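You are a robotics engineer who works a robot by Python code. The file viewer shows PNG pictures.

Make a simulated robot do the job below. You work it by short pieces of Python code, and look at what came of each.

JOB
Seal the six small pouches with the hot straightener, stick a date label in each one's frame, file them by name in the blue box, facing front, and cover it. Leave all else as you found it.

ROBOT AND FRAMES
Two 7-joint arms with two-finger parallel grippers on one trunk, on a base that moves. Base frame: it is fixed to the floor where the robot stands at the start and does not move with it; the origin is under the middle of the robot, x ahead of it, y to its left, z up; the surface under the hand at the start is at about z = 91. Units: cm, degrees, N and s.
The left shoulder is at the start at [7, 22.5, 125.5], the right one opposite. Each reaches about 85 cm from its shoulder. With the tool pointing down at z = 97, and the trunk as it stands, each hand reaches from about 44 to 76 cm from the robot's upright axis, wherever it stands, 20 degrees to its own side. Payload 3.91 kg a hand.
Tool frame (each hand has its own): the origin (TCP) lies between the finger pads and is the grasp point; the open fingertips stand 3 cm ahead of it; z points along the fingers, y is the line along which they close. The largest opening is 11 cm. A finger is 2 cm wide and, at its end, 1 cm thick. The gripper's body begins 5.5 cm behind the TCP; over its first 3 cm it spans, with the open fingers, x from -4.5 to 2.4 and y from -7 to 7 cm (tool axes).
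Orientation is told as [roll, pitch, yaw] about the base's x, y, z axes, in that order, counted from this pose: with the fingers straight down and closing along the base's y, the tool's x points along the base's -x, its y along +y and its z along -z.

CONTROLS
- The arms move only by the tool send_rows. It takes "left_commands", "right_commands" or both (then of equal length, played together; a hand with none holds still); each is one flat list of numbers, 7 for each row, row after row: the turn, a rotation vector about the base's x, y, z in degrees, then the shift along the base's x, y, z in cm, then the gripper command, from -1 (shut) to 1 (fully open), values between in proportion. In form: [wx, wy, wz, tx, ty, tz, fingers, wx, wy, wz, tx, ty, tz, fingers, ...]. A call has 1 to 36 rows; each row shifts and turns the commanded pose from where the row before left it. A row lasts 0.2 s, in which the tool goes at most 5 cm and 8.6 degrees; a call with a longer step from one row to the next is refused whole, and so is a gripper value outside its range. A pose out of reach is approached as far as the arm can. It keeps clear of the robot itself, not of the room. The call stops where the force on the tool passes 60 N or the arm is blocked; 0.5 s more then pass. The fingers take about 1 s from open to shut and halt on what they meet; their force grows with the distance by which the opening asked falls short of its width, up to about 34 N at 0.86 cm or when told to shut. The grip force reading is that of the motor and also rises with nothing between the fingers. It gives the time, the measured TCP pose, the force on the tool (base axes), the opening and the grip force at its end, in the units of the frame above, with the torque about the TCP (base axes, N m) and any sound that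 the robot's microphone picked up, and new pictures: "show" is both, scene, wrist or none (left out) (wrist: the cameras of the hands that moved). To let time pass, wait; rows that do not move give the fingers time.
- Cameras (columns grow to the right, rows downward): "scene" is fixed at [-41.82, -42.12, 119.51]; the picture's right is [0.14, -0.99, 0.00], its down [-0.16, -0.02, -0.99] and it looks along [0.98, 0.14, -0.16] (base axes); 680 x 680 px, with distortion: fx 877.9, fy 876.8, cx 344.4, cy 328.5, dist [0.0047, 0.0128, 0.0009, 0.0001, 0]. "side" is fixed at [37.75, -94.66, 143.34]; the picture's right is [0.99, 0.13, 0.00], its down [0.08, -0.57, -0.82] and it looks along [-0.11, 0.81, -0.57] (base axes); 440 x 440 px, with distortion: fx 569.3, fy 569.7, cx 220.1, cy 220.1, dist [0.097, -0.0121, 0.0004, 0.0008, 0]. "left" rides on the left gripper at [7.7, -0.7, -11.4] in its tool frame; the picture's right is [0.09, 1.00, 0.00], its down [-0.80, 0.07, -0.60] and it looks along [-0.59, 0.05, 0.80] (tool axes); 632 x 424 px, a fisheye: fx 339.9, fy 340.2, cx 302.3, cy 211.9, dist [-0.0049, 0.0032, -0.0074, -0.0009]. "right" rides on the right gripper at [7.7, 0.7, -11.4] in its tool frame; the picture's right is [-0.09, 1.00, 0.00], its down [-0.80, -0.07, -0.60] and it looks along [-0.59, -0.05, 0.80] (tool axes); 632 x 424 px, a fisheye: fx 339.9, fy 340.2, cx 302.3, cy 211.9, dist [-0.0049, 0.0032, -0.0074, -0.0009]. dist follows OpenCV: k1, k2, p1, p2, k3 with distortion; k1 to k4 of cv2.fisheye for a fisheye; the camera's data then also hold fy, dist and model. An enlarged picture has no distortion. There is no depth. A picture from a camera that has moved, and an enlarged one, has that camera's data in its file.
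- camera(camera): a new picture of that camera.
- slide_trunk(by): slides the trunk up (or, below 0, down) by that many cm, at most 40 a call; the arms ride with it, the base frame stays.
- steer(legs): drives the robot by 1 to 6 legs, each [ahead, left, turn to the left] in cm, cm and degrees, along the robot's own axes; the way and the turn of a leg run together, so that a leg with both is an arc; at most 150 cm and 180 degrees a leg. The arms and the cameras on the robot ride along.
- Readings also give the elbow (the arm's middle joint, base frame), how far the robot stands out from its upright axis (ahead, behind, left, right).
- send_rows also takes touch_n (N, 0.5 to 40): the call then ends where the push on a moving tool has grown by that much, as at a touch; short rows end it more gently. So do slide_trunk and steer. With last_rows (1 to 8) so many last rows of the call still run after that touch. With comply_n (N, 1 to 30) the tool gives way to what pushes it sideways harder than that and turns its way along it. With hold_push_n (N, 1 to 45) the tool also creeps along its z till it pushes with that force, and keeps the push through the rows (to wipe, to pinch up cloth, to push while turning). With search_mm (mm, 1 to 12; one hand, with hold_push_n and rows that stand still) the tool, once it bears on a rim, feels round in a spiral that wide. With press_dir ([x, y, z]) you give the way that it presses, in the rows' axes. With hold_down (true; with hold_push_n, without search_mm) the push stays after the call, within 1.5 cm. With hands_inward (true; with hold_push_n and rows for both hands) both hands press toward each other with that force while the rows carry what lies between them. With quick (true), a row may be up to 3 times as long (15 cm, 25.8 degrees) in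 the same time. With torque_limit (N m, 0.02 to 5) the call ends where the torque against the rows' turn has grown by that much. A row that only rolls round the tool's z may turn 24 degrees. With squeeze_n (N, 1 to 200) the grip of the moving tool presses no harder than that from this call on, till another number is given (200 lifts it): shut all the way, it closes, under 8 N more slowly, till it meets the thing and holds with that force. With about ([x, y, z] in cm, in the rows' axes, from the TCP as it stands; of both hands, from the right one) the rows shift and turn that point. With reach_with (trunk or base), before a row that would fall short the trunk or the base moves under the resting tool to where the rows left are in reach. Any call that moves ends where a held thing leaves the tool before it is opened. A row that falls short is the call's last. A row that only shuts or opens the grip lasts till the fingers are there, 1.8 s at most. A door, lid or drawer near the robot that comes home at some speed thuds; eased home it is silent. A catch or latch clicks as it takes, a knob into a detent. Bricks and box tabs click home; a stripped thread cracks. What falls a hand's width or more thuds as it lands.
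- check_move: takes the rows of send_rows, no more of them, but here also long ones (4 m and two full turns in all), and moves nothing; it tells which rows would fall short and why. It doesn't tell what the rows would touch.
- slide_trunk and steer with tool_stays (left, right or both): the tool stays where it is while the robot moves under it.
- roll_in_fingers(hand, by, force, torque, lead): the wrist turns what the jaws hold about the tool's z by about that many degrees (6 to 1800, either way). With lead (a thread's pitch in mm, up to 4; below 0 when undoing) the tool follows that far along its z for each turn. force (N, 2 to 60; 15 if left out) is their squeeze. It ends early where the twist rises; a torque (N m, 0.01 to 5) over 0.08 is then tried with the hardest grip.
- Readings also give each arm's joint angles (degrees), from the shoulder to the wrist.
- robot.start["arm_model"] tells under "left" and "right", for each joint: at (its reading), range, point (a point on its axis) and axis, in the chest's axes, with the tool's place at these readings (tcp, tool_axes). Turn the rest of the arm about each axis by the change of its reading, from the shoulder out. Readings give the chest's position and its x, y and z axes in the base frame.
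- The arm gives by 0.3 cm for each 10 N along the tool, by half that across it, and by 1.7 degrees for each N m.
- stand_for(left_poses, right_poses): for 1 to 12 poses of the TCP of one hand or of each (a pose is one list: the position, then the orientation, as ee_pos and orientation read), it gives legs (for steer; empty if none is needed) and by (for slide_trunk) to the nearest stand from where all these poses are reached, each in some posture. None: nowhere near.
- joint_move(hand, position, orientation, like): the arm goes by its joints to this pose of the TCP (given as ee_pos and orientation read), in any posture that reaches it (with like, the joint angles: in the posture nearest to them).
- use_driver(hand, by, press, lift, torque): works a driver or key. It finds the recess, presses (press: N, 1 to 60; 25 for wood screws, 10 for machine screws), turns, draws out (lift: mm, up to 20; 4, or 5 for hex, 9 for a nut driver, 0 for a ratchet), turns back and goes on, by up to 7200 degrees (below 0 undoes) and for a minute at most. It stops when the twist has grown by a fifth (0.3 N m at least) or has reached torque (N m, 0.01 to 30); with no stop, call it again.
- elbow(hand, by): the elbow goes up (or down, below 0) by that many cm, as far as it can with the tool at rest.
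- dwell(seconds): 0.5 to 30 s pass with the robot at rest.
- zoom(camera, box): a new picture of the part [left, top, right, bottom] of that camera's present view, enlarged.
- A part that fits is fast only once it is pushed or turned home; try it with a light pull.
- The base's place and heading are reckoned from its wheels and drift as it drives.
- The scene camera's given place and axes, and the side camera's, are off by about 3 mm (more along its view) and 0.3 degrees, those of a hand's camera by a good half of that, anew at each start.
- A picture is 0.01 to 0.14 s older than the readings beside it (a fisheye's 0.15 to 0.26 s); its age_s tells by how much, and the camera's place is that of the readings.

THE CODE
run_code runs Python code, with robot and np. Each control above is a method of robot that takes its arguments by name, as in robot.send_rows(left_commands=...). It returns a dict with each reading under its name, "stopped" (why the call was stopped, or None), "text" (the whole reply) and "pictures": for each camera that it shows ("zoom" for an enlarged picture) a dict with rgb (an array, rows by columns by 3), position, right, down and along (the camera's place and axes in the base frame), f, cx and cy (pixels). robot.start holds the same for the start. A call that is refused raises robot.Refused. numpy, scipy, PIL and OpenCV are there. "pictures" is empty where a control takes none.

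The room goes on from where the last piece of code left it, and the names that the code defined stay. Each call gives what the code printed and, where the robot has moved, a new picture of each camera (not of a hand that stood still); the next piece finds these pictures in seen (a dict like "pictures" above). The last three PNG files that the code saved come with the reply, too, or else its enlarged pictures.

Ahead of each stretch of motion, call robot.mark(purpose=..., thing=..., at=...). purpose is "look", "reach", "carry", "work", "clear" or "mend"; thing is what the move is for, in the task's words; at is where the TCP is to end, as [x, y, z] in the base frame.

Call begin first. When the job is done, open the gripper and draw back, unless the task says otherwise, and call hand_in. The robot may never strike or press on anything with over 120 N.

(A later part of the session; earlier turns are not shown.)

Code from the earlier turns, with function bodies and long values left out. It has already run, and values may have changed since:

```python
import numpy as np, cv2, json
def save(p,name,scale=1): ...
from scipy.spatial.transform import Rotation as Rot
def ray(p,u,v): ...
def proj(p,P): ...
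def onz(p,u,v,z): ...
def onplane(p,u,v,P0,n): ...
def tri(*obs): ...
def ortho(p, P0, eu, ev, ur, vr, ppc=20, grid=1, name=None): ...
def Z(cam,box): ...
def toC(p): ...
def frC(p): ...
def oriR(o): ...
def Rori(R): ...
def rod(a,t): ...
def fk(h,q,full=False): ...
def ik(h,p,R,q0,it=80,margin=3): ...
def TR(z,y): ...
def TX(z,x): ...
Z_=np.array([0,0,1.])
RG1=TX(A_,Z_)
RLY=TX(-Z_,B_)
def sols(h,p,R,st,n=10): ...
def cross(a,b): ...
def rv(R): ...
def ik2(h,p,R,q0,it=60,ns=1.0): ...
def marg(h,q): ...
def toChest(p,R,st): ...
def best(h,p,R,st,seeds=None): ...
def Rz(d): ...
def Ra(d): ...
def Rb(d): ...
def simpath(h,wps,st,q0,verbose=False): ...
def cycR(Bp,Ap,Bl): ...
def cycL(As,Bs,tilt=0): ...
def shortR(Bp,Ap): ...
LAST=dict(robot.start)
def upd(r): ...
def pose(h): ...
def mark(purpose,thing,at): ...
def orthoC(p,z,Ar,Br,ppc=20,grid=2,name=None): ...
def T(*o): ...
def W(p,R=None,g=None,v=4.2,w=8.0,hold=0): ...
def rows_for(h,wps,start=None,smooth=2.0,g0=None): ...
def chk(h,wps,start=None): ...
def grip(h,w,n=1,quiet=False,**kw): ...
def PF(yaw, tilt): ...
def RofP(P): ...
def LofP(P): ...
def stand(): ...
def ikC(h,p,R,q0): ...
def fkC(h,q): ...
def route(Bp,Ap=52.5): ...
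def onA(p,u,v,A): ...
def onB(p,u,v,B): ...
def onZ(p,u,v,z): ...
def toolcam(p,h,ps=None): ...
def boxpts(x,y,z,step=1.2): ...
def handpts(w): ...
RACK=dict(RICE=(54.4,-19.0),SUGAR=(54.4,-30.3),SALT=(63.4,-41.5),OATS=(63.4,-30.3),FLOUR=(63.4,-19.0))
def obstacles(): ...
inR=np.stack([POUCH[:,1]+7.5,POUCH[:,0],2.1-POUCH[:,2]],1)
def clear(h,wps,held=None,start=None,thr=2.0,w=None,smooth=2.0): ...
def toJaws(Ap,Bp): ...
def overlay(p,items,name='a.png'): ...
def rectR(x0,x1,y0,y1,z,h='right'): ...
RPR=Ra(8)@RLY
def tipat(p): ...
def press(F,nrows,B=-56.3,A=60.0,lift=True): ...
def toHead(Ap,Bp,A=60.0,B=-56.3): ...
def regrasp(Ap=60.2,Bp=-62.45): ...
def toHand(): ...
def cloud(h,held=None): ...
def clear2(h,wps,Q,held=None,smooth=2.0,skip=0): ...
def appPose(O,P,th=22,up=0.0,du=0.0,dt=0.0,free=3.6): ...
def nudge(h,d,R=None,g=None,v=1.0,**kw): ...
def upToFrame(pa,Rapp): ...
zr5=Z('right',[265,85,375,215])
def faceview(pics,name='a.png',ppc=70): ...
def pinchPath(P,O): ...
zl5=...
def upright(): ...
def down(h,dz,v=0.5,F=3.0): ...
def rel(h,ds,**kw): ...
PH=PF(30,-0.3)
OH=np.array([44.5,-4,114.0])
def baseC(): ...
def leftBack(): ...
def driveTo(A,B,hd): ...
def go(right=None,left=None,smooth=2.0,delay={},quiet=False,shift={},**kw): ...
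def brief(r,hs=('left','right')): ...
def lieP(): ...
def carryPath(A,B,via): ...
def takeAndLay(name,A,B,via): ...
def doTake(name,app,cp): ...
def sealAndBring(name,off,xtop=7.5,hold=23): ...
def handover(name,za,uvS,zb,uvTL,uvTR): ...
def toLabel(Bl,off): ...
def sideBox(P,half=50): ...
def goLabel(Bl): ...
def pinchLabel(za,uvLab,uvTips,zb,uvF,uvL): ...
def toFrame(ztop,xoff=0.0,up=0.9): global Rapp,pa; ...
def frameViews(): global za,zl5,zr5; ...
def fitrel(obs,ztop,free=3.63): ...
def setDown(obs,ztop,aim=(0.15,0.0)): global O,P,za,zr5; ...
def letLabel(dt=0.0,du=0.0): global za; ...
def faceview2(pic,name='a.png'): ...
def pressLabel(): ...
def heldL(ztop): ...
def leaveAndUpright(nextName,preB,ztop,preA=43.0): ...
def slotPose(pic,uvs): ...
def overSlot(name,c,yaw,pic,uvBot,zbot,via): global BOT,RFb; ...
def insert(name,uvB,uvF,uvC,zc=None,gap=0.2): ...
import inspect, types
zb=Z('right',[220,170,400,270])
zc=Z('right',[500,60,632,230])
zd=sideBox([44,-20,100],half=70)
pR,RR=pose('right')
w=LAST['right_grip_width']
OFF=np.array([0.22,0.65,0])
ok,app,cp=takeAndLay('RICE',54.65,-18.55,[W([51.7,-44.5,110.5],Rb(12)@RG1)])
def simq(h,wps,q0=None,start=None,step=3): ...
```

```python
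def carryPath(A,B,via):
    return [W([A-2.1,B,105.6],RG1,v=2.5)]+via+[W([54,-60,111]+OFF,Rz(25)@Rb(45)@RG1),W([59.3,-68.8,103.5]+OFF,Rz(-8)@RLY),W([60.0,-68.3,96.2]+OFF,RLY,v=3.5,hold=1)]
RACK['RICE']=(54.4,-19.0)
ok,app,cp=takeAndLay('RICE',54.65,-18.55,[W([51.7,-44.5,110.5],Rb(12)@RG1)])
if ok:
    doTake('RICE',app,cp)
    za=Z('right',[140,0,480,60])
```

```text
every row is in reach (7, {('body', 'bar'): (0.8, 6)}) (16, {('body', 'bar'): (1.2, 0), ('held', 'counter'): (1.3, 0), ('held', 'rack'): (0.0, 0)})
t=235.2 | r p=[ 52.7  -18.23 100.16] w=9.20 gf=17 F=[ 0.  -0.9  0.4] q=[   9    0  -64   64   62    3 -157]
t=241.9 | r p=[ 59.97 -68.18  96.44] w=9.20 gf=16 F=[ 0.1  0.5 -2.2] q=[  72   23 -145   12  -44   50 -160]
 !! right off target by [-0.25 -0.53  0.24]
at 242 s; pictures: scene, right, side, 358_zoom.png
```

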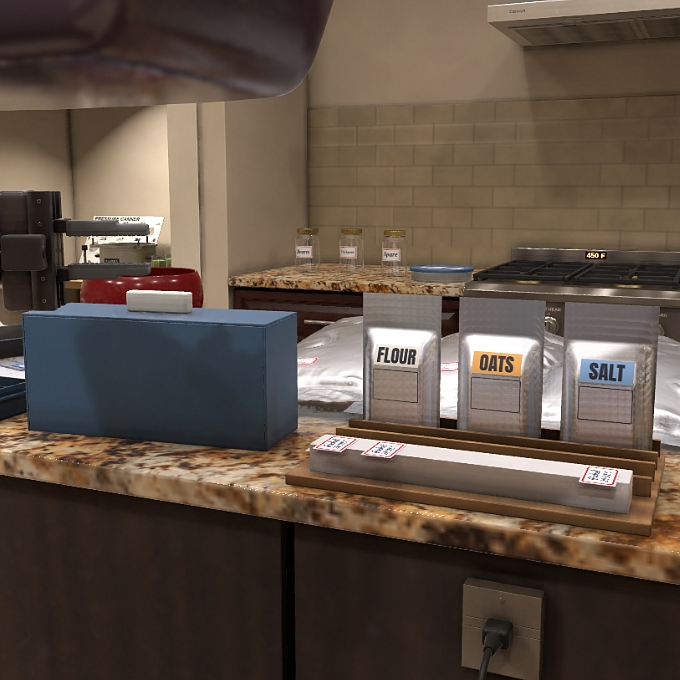

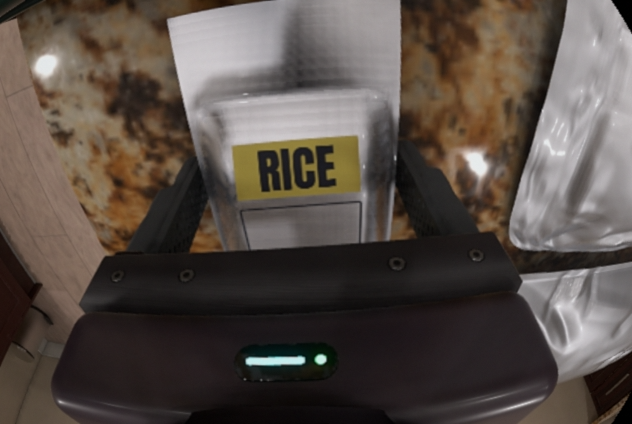

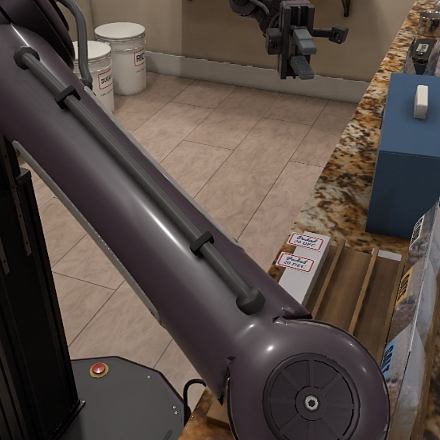

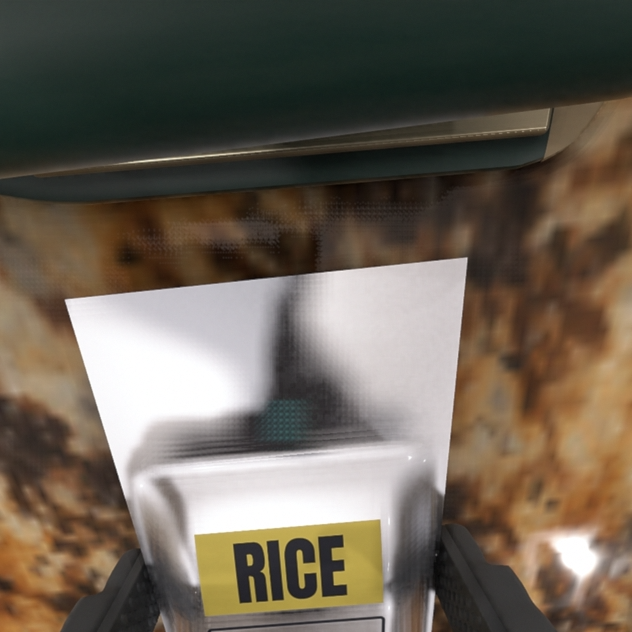

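```python
tr=toolcam(za,'right'); print([onplane(tr,*uv,[0,0,2.1],Z_) for uv in ((66,299.5),(467.5,257.5))])
print('plate',[onZ(za,*uv,92.85) for uv in ((548,128),(300,148),(100,165))])
print('lower jaw edge',[onZ(za,*uv,91.9) for uv in ((520,166),(300,185),(70,202))])
print('head edge',[onZ(za,*uv,z) for uv,z in (((600,101),98.3),((300,140),97),((30,175),95.6))])
print(pose('right'))
```

```text
[array([ 7.52, -4.67,  2.1 ]), array([7.49, 4.44, 2.1 ])]
plate [array([ 66.28, -58.59,  92.85]), array([ 60.89, -58.43,  92.85]), array([ 56.38, -58.31,  92.85])]
lower jaw edge [array([ 66.11, -59.06,  91.9 ]), array([ 60.84, -58.93,  91.9 ]), array([ 55.15, -58.75,  91.9 ])]
head edge [array([ 64.91, -59.11,  98.3 ]), array([ 60.84, -58.93,  97.  ]), array([ 55.83, -58.74,  95.6 ])]
(array([ 59.97, -68.18,  96.44]), array([[ 0.,  1., -0.],
       [ 1., -0.,  0.],
       [-0., -0., -1.]]))
at 242 s; pictures: none, as the robot has not moved
```

```python
def layIn(za,uvTop,uvPlate,name):
    global OFFS,XT
    tr=toolcam(za,'right'); t=[onplane(tr,*uv,[0,0,2.1],Z_) for uv in uvTop]; XT=np.mean([x[0] for x in t])
    e=onZ(za,*uvPlate[0],92.85); m=onZ(za,*uvPlate[1],92.85)
    OFFS=np.array([e[0]-66.2,m[1]+58.55,0]); L_=np.array([60.25+OFFS[0],m[1]+3.3-XT,94.95]); print('top',t,'xtop %.2f'%XT,'OFFS',OFFS,'lie',L_)
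    if np.abs(OFFS).max()>1.5 or not 7<XT<8.3: return False
    w=[W(L_+[0,0,0.6],RLY,v=2.2),W(L_,RLY,v=0.5)]
    mark('carry',name+' pouch',L_); go(right=w,smooth=1.5); return True
layIn(za,[(66,299.5),(467.5,257.5)],[(548,128),(300,148)],'RICE')
```

```text
top [array([ 7.52, -4.67,  2.1 ]), array([7.49, 4.44, 2.1 ])] xtop 7.51 OFFS [0.08 0.12 0.  ] lie [ 60.33 -62.63  94.95]
t=243.7 | r p=[ 60.36 -62.57  94.91] w=9.20 gf=17 F=[ 0.1 -0.1 -2.2] q=[  76   24 -136   25  -48   37 -160]
at 244 s; pictures: scene, right, side
```

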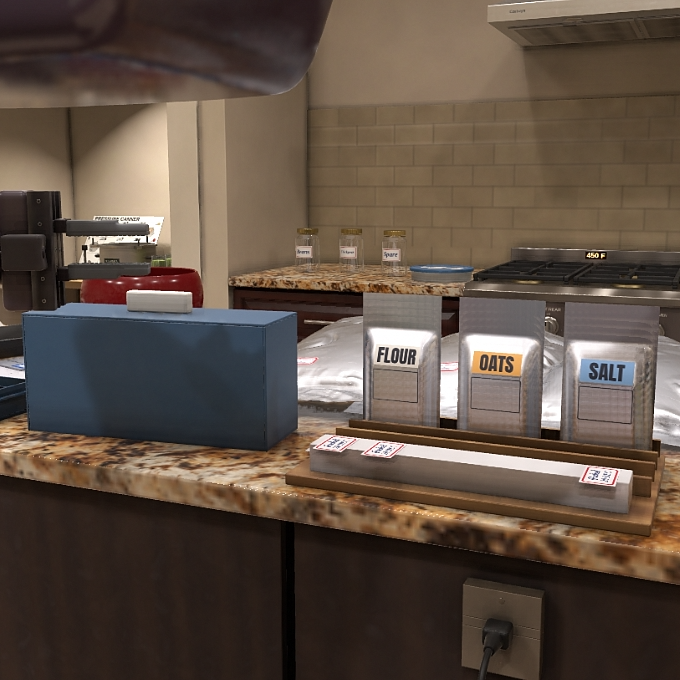

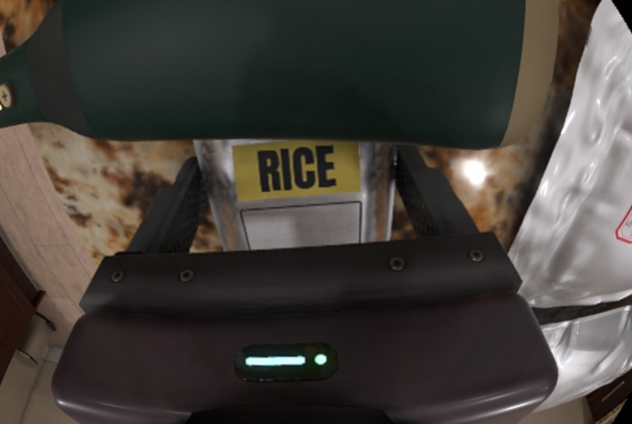

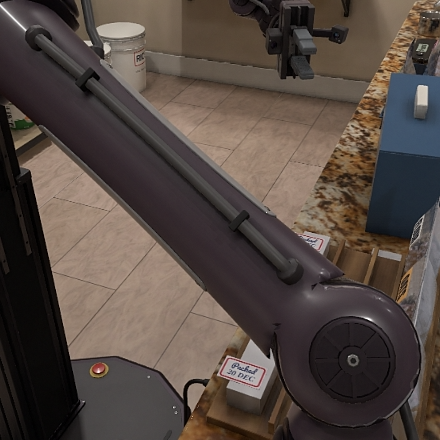

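```python
src=inspect.getsource(sealAndBring).replace("W([60.3,-68.9+off[1],96.3],RLY,v=3),W([59.5,-68.5,106],RLY)","W([60.0,-68.6+off[1],96.4],RLY,v=3),W([59.3,-68.3,106],RLY)")
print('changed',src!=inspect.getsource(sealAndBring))
def sealAndBring(name,off,xtop=7.5,hold=23):
    Ap,Bp,_=pose('right')[0]; A=60.0+off[0]; B=-56.4+off[1]
    HP=OH+PH@[0,-xtop,2.1]; ent=np.array([59.9+off[0],Bp-6.0,96.4])
    back=[W([Ap,Bp-0.5,95.6],RLY,v=1),W(ent,RLY,v=3),W([59.3,-68.3,106],RLY),W([55,-55,116],Rz(8)@RLY),W(HP+[2,-7,0.6],Rz(-3)@RofP(PH)),W(HP,RofP(PH),v=3)]
    k=chk('right',back); c=clear('right',back[2:],inR,start=(ent,RLY),w=9.2); print(k,c)
    if 'every' not in k: return False
    mark('clear',name+' pouch',[Ap,Bp,99.5]); grip('right',11,quiet=True,squeeze_n=200)
    mark('reach','straightener',tipat([A,B,99.3]))
    go(right=[W([Ap,Bp,99.5],RLY,g=11,v=3.5),W([Ap-0.1,Bp+0.7,104.3],RLY,g=0,v=3),W(tipat([A,B,101.3]),RPR,v=2.0),W(tipat([A,B,99.3]),RPR,v=1.5)],smooth=1.5,quiet=True)
    mark('work','straightener',tipat([A+0.5,B,95.0]))
    go(right=[W(tipat([A+0.5,B,95.3]),RPR,v=1.3)],smooth=1,quiet=True)
    r=upd(robot.send_rows(right_commands=[0,0,0,0,0,0,-1]*hold,hold_push_n=18)); brief(r,['right'])
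    mark('reach',name+' pouch',[Ap,Bp,94.9])
    go(right=[W(tipat([A,B,100.9]),RPR,g=0,v=3),W([Ap,Bp-0.3,103.4],RLY,g=11,v=2.0),W([Ap,Bp,100],RLY,v=1.4),W([Ap,Bp,94.95],RLY,v=2.2)],smooth=1.5,shift={'right':np.array([0.15,0.25,-0.87])},quiet=True)
    mark('work',name+' pouch',[Ap,Bp,94.9]); grip('right',0,squeeze_n=18)
    if not 9.0<LAST['right_grip_width']<9.35: print('odd grip'); return False
    mark('carry',name+' pouch',HP)
    go(right=back,smooth=1.5); return True
print(pose('left'))
if sealAndBring('RICE',OFFS,XT):
    za=Z('left',[230,60,390,260]); zb=Z('right',[160,0,420,160])
```

```text
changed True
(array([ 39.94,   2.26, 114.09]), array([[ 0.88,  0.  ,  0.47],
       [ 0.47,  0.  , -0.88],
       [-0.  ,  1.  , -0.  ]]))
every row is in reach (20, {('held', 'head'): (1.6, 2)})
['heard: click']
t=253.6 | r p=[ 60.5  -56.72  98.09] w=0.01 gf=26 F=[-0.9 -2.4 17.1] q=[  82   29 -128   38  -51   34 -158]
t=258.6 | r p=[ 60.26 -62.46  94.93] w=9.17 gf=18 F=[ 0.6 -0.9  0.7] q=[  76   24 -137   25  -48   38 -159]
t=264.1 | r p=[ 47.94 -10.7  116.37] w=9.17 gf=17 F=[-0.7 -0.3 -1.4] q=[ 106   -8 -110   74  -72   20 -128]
at 264 s; pictures: scene, right, side, 370_zoom.png, 371_zoom.png
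```

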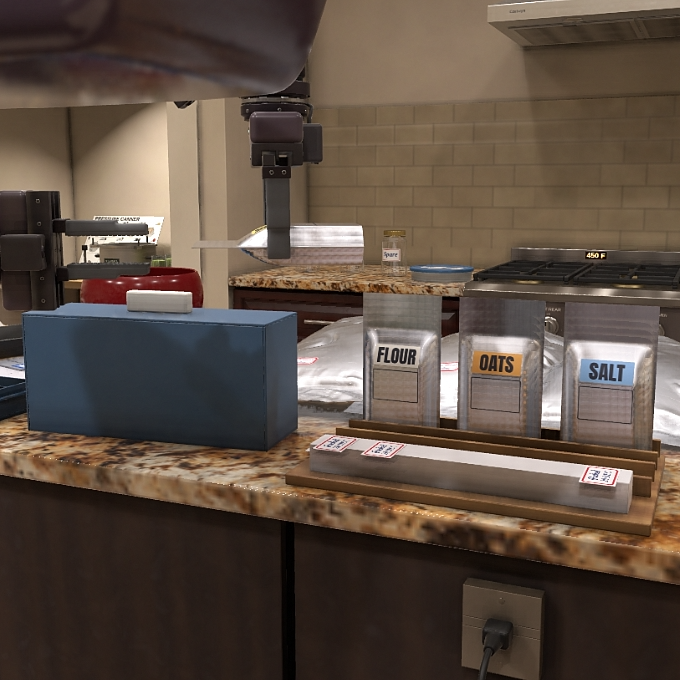

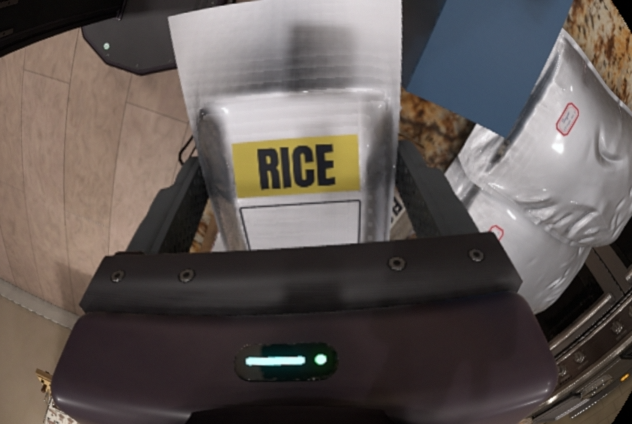

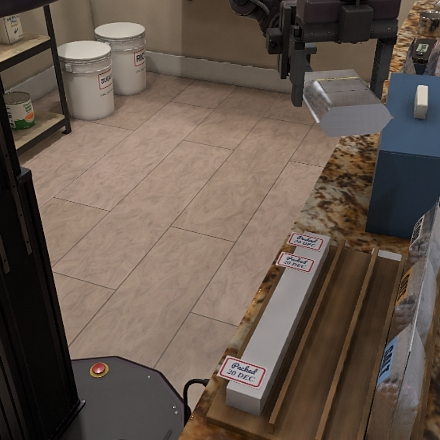

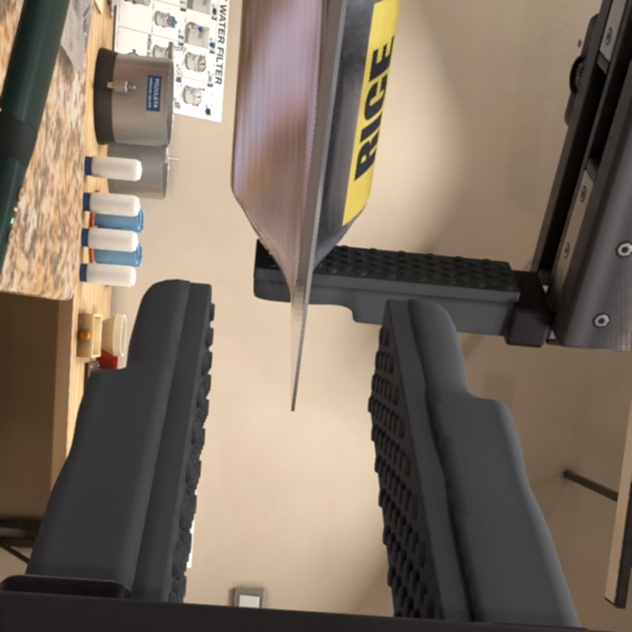

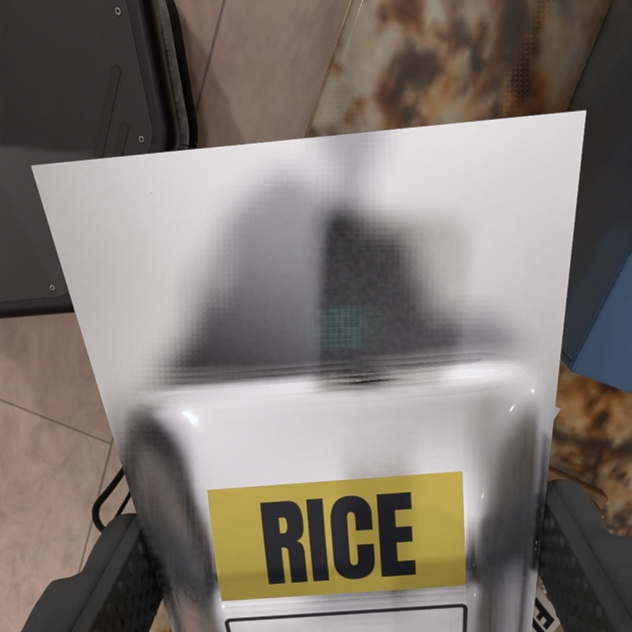

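```python
z1=Z('side',[395,195,440,240]); z2=Z('scene',[185,215,275,275]); z3=Z('left',[270,110,340,200])
```

```text
at 264 s; pictures: 373_zoom.png, 374_zoom.png, 375_zoom.png
```

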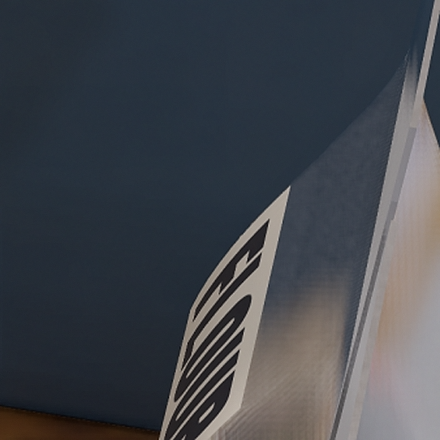

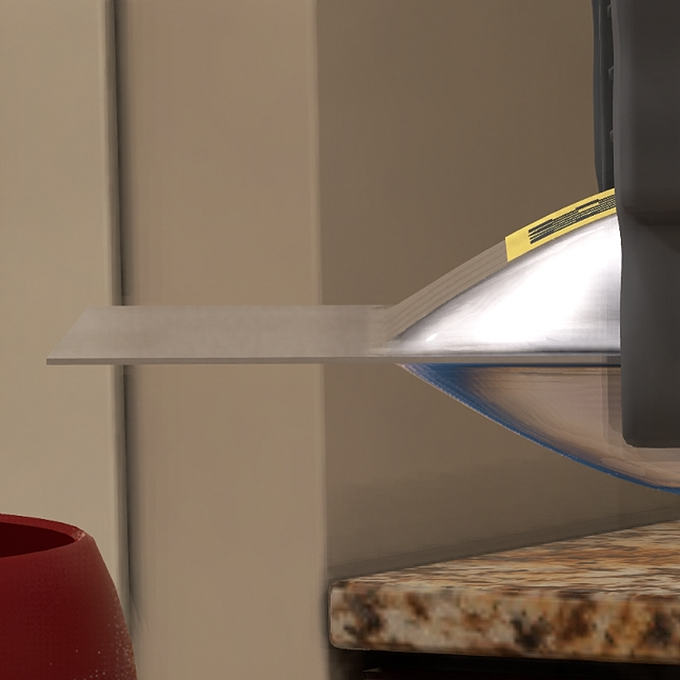

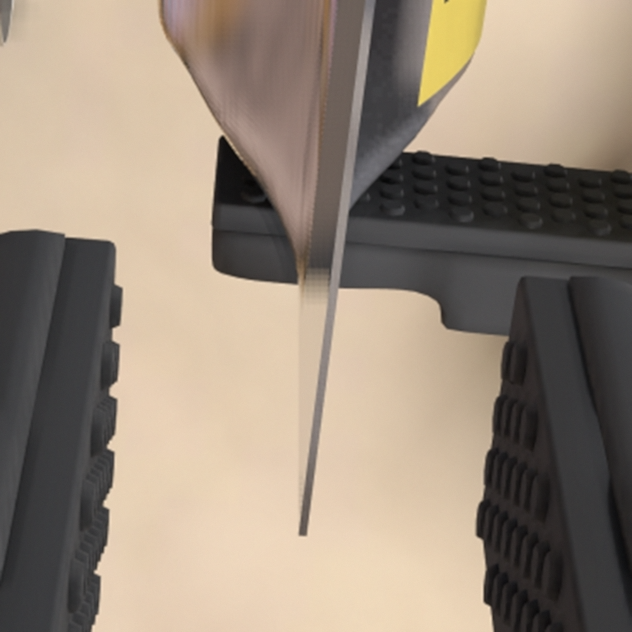

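```python
pl=robot.camera(camera='left')['pictures']['left']; u,v=proj(pl,frC([63.4,-25,106])); print(u,v)
z1=Z('left',[int(u)-35,max(0,int(v)-35),int(u)+35,max(10,int(v)+35)]); z2=Z('scene',[450,285,560,370])
pr=robot.camera(camera='right')['pictures']['right']; u,v=proj(pr,frC([63.4,-19,106])); print(u,v)
z3=Z('right',[230,0,340,60])
```

```text
244.77817162212915 -7.046300278273947
413.84201688017845 260.0441809335057
at 264 s; pictures: 377_zoom.png, 378_zoom.png, 380_zoom.png
```

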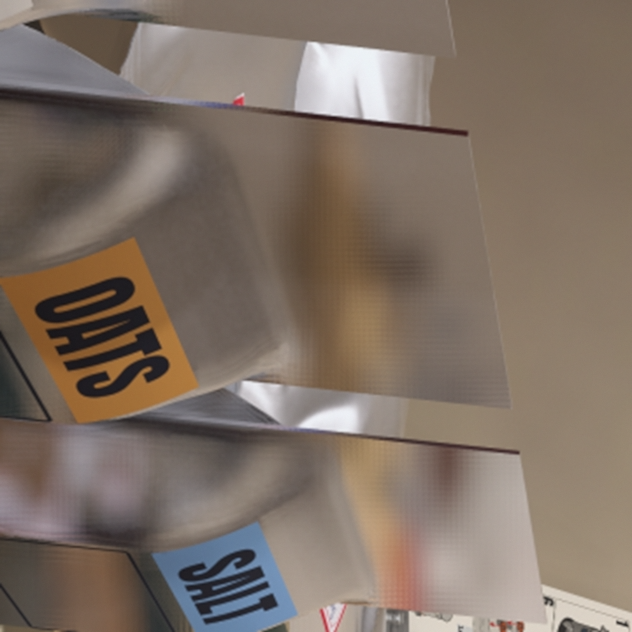

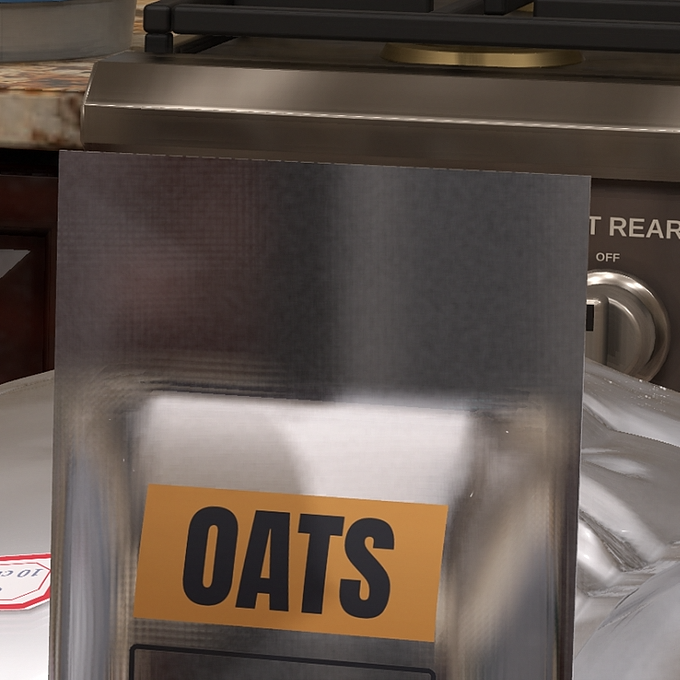

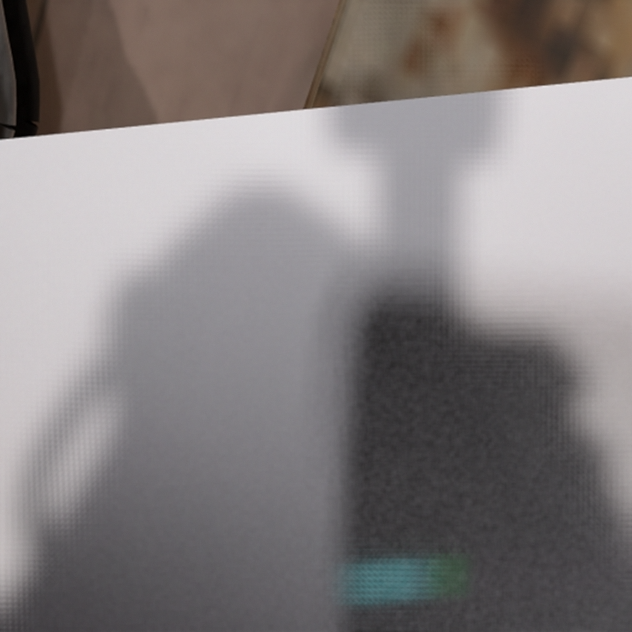

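```python
if handover('RICE',za,(293,410),zb,(31.5,165),(585.5,111)):
    print(pose('left'),LAST['left_grip_width'])
    Bl=-17.75
    if goLabel(Bl):
        za=Z('right',[240,80,360,220]); zb=sideBox([45.5,Bl,95])
```

```text
L cam [-4.6   0.64  8.49] R cam [ 7.87 -4.61  2.1 ] [7.79 4.48 2.1 ] kin [0.75 0.25 7.26]
move [0.6  0.43 7.83]
t=266.5 | l p=[ 44.1   -4.35 114.35] w=0.08 gf=34 F=[ 0.6 -0.3 -0.1] q=[  63   75 -119  113   37   29  -29] | r p=[ 48.01 -10.7  116.51] w=9.17 gf=16 F=[ 0.5 -0.5  0.2] q=[ 106   -8 -110   74  -73   21 -128]
(array([ 44.1 ,  -4.36, 114.39]), array([[ 0.87, -0.  ,  0.5 ],
       [ 0.5 ,  0.  , -0.87],
       [ 0.  ,  1.  ,  0.  ]])) 0.08
every row is in reach every row is in reach
t=274.5 | r p=[ 41.68 -16.84  95.11] w=2.03 gf=0 F=[0.4 0.  0. ] q=[ -2  -4 -69  57  72  13 -62] | l p=[ 45.57   4.67 113.44] w=0.08 gf=34 F=[-0.3 -0.3 -0.1] q=[  61   79 -118  101   42   42  -19]
at 275 s; pictures: scene, right, left, side, 387_zoom.png, 388_zoom.png
```

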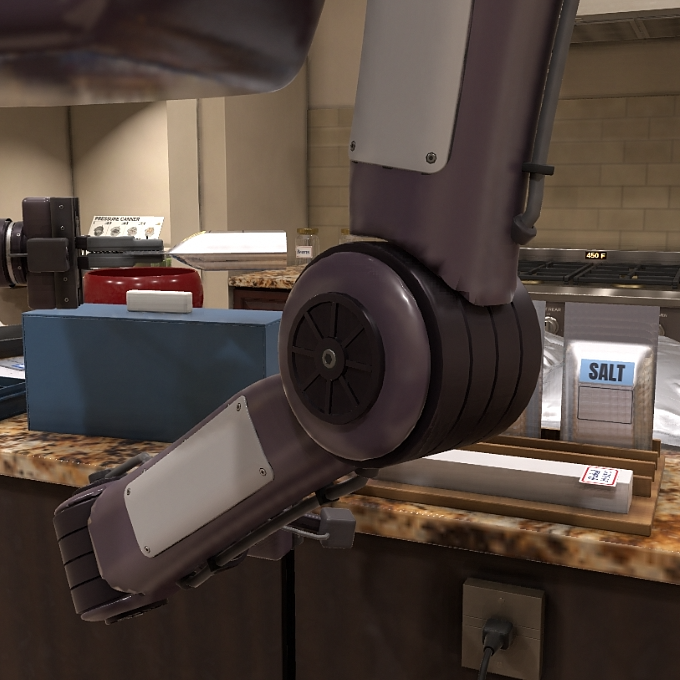

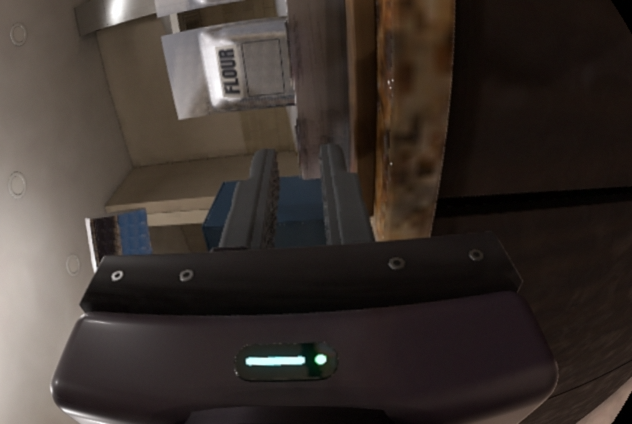

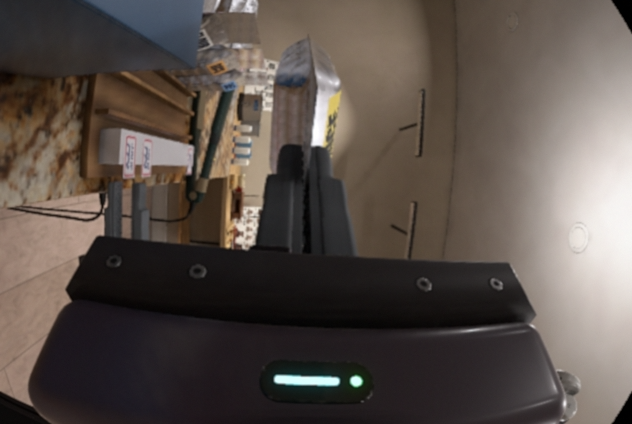

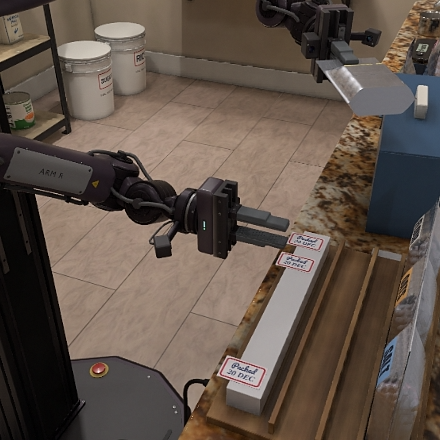

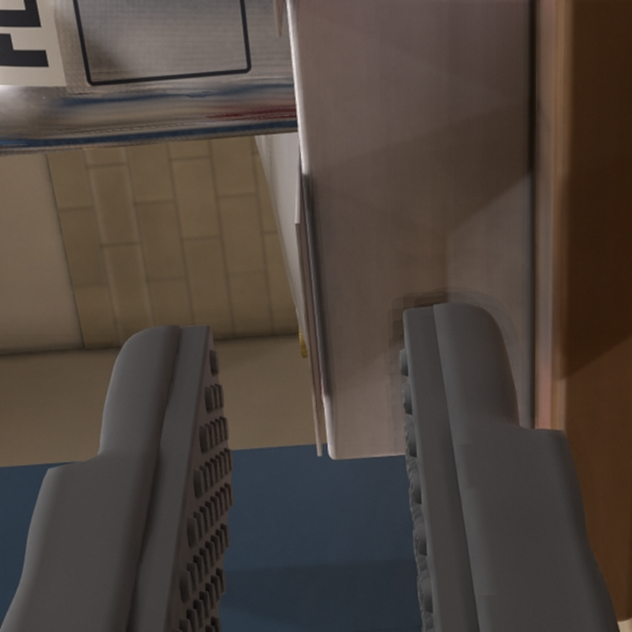

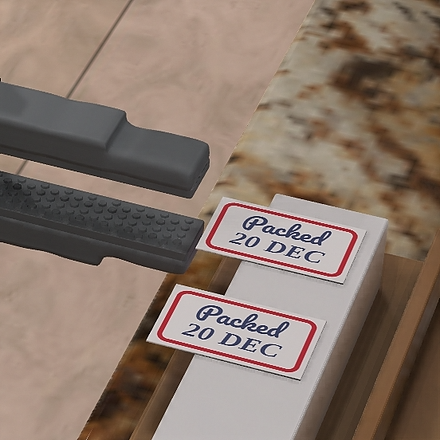

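```python
ZT=-0.5
if pinchLabel(za,[(297,223),(320,456)],[(209,326),(404,310)],zb,[(204,221),(189,254)],[(222,197),(194,249)]):
    if toFrame(ZT): frameViews()
```

```text
step [ 1.65 -0.63  0.1 ]
t=276.3 | r p=[ 43.38 -17.58  95.18] w=0.00 gf=31 F=[ 0.2  0.4 -0.4] q=[  0  -3 -68  57  71  12 -62]
1.8 every row is in reach
t=279.3 | r p=[ 47.36  -5.22 118.19] w=0.00 gf=31 F=[ 0.3  0.4 -0.8] q=[ 13   4 -65 109  37 -45 -92]
at 279 s; pictures: scene, right, side, 394_zoom.png, 395_zoom.png, 396_zoom.png
```

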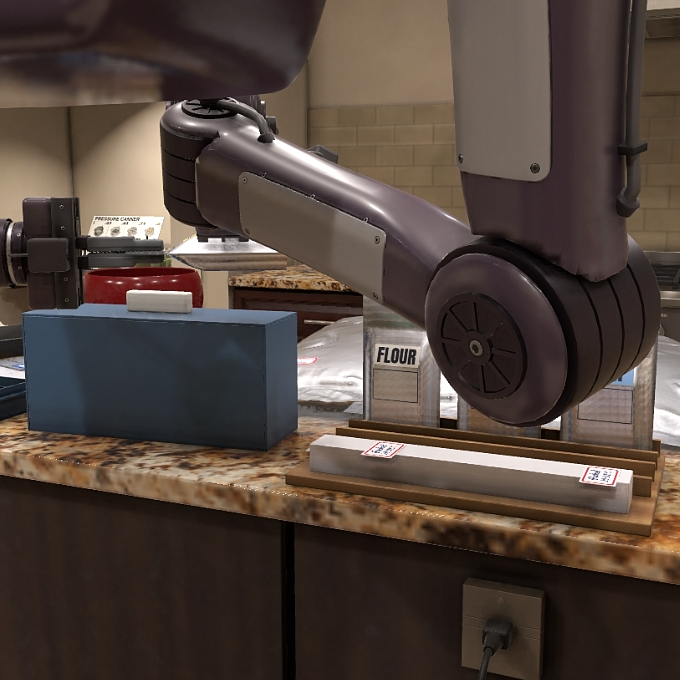

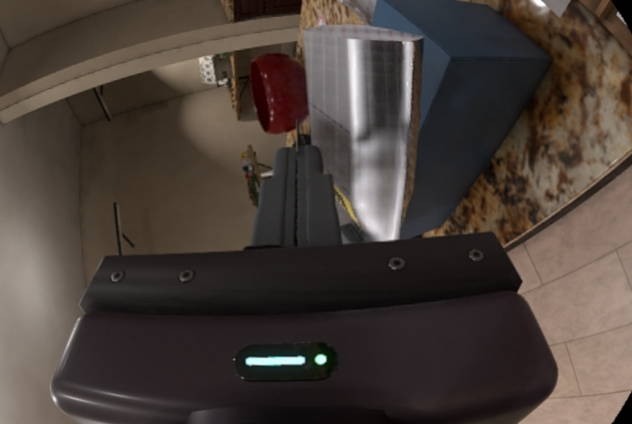

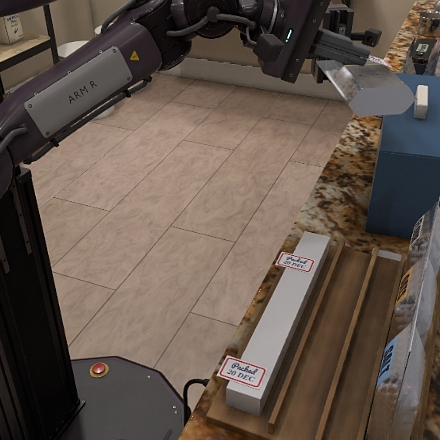

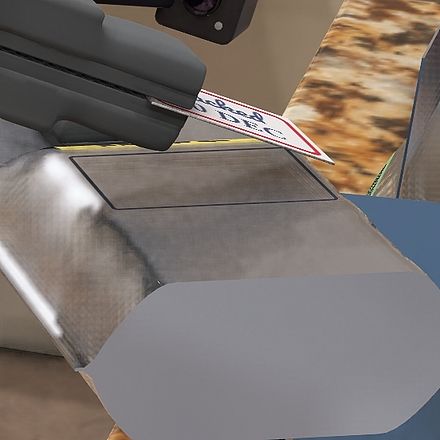

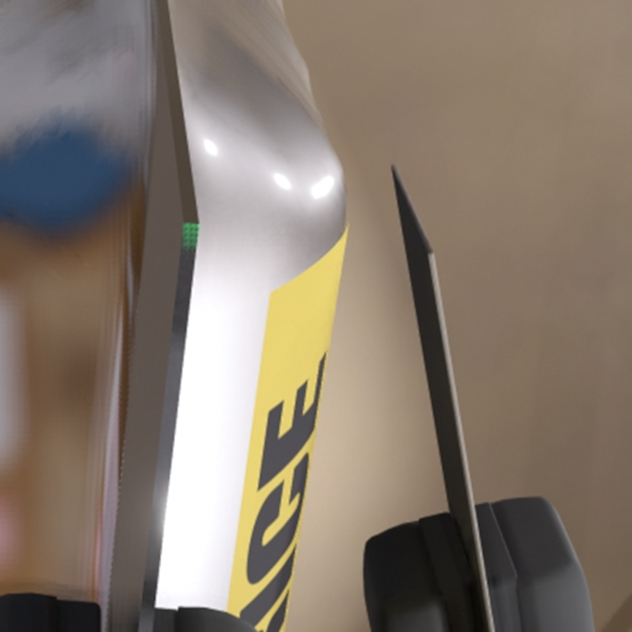

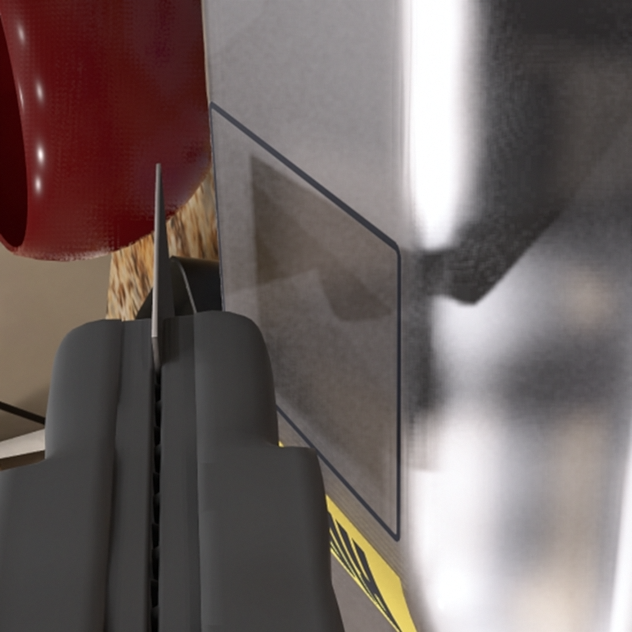

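```python
obs=[(za,'side','TL',(69,156)),(za,'side','BL',(114,209)),(za,'side','BR',(339,199)),(za,'side','eT',(282,116)),(za,'side','eB',(335,163)),(za,'side','hB',(151,102)),
(zr5,'right','BR',(211,103)),(zr5,'right','BL',(399,250)),(zr5,'right','TL',(398,542)),(zr5,'right','eB',(159,164)),(zr5,'right','hB',(155,338)),
(zl5,'left','eB',(393,165)),(zl5,'left','eT',(432,252)),(zl5,'left','sR',(191,223))]
setDown(obs,ZT)
```

```text
end-target [0.12 0.43 0.75] yaw 1.2 roll -1.4 pitch 18.9 pouch [ 0.17  0.02 -0.08 -1.21  0.67 -1.05] normal [-0.    0.03  1.  ] maxres 0.10
t=280.6 | r p=[ 47.54  -5.73 117.49] w=0.00 gf=30 F=[0.8 1.3 2.4] q=[ 13   5 -64 109  35 -44 -90]
at 281 s; pictures: scene, right, side, 399_zoom.png, 400_zoom.png
```

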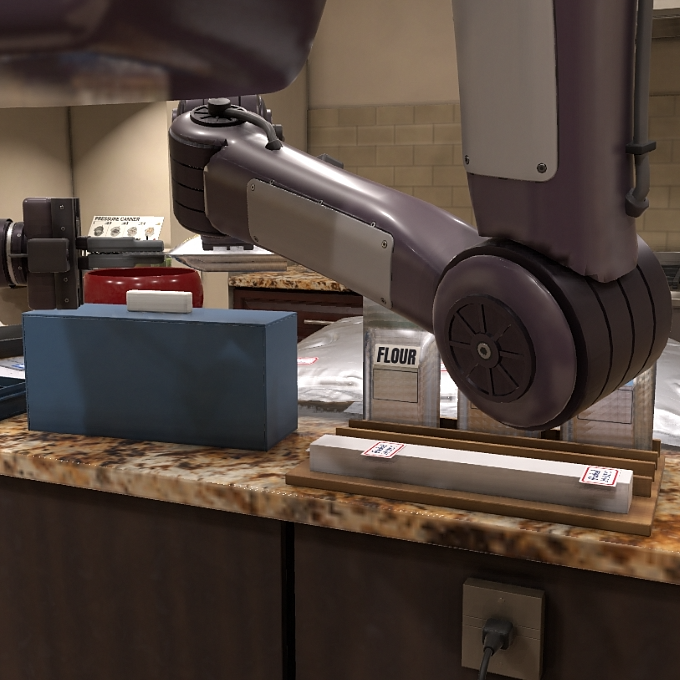

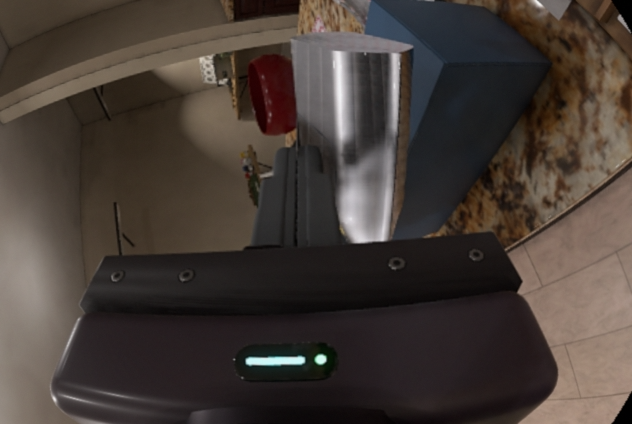

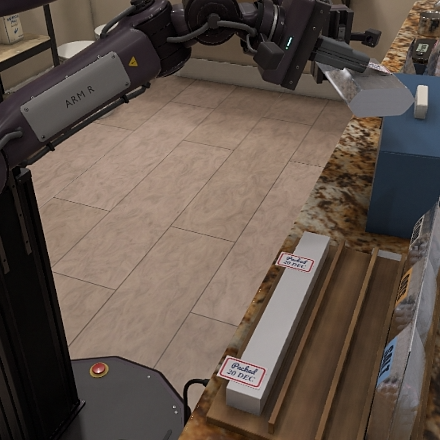

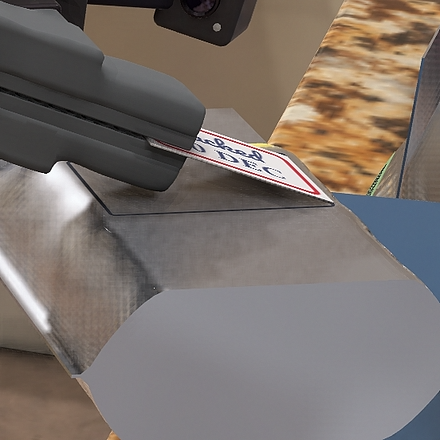

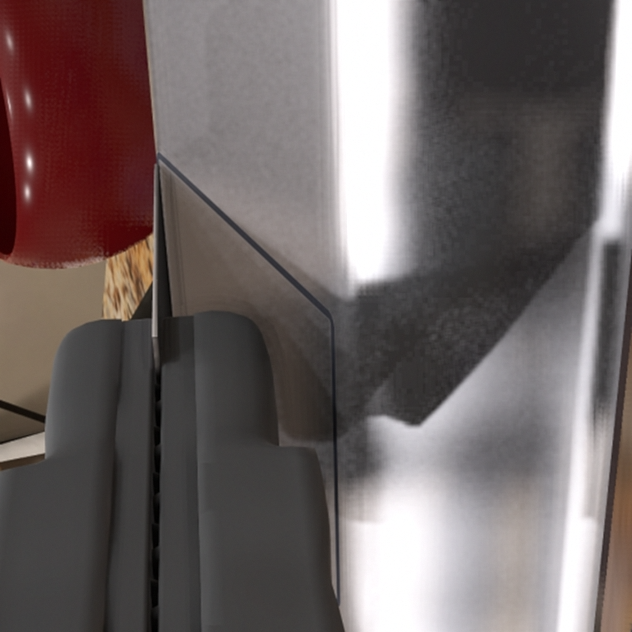

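```python
letLabel()
```

```text
at 283 s; pictures: scene, right, side, a.png
```

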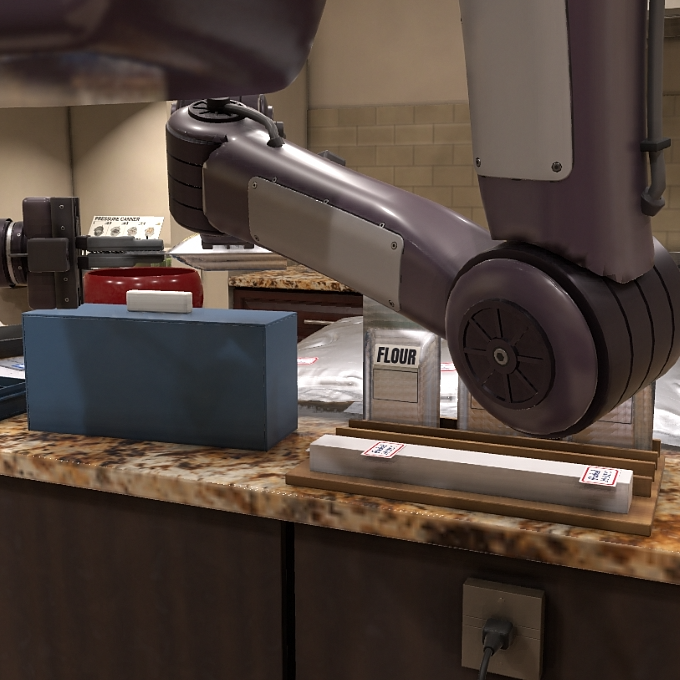

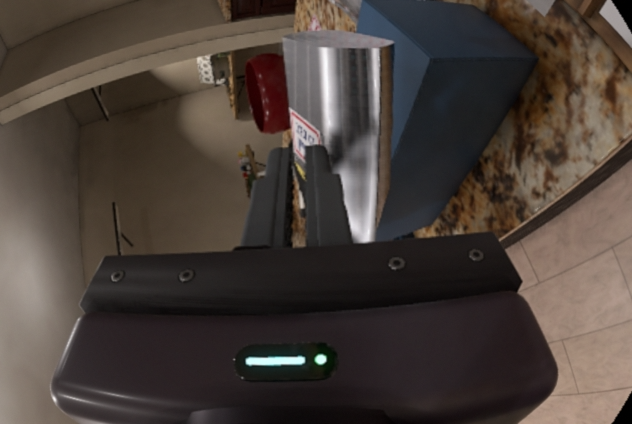

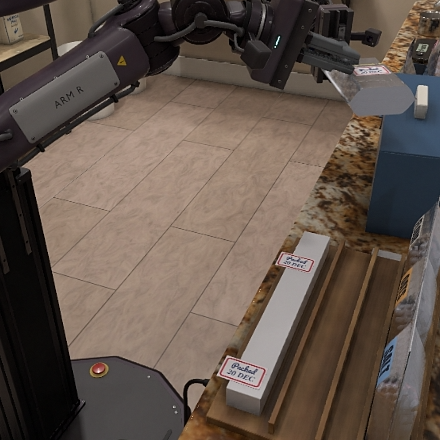

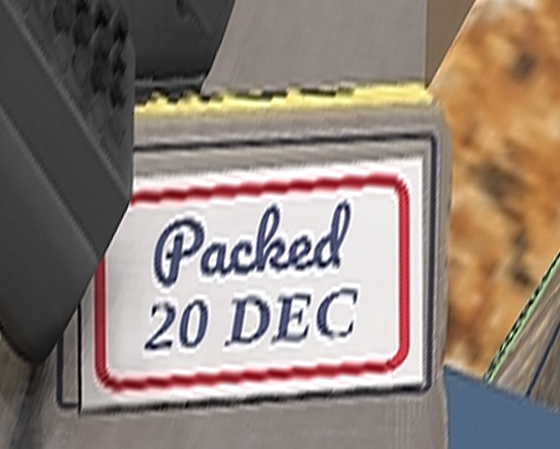

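```python
if pressLabel():
    za=Z('side',[335,40,410,115]); faceview2(za)
```

```text
t=287.8 | r p=[ 49.87  -3.81 113.56] w=3.80 gf=19 F=[ 0.3  0.6 -0.3] q=[ 14   5 -69  91  37 -11 -80]
t=287.8 | l p=[ 45.69   4.54 113.36] w=0.08 gf=34 F=[-0.2 -0.8  0.8] q=[  61   79 -118  101   43   42  -19]
at 289 s; pictures: scene, right, side, a.png
```

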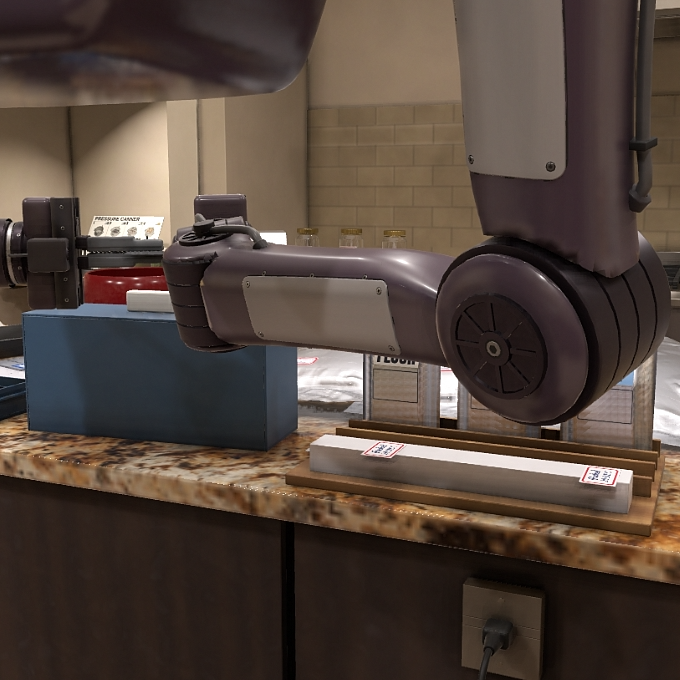

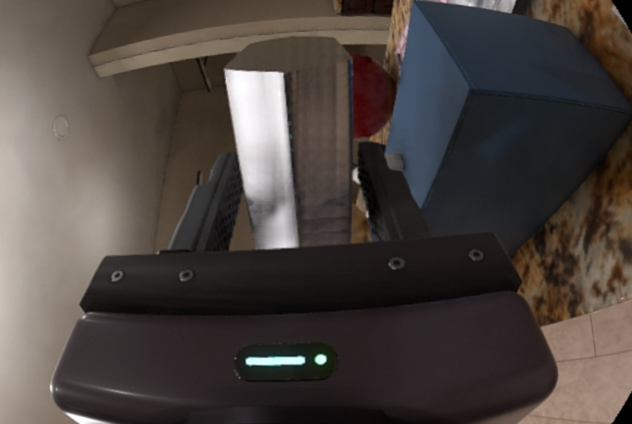

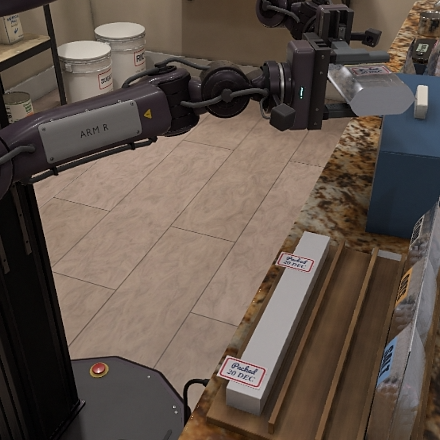

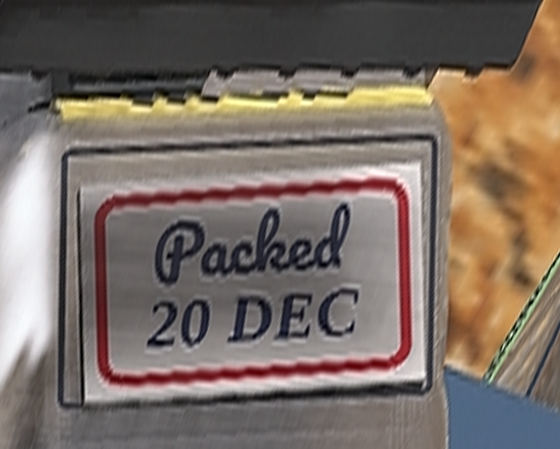

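```python
if leaveAndUpright('RICE',-40.0,ZT):
    z0=Z('left',[230,0,400,200])
    mark('carry','RICE pouch',[45,31.5,117.5]); driveTo(2.2,10.5,0.3)
    zb1=Z('left',[140,0,330,250])
```

```text
every row is in reach every row is in reach (18, {}) (22, {})
t=294.7 | r p=[ 42.99 -40.3  101.42] w=10.23 gf=0 F=[-0.6  0.3  0. ] q=[  -1   42  -72   96   72    0 -144] | l p=[ 44.94   0.84 117.79] w=0.08 gf=34 F=[ 0.3 -0.4 -1.9] q=[ 122   46 -126  114  -70   15 -115]
stop None base (array([ 1.86, 10.07]), 0.1999999999999993)
at 298 s; pictures: scene, right, left, side, 415_zoom.png, 418_zoom.png
```

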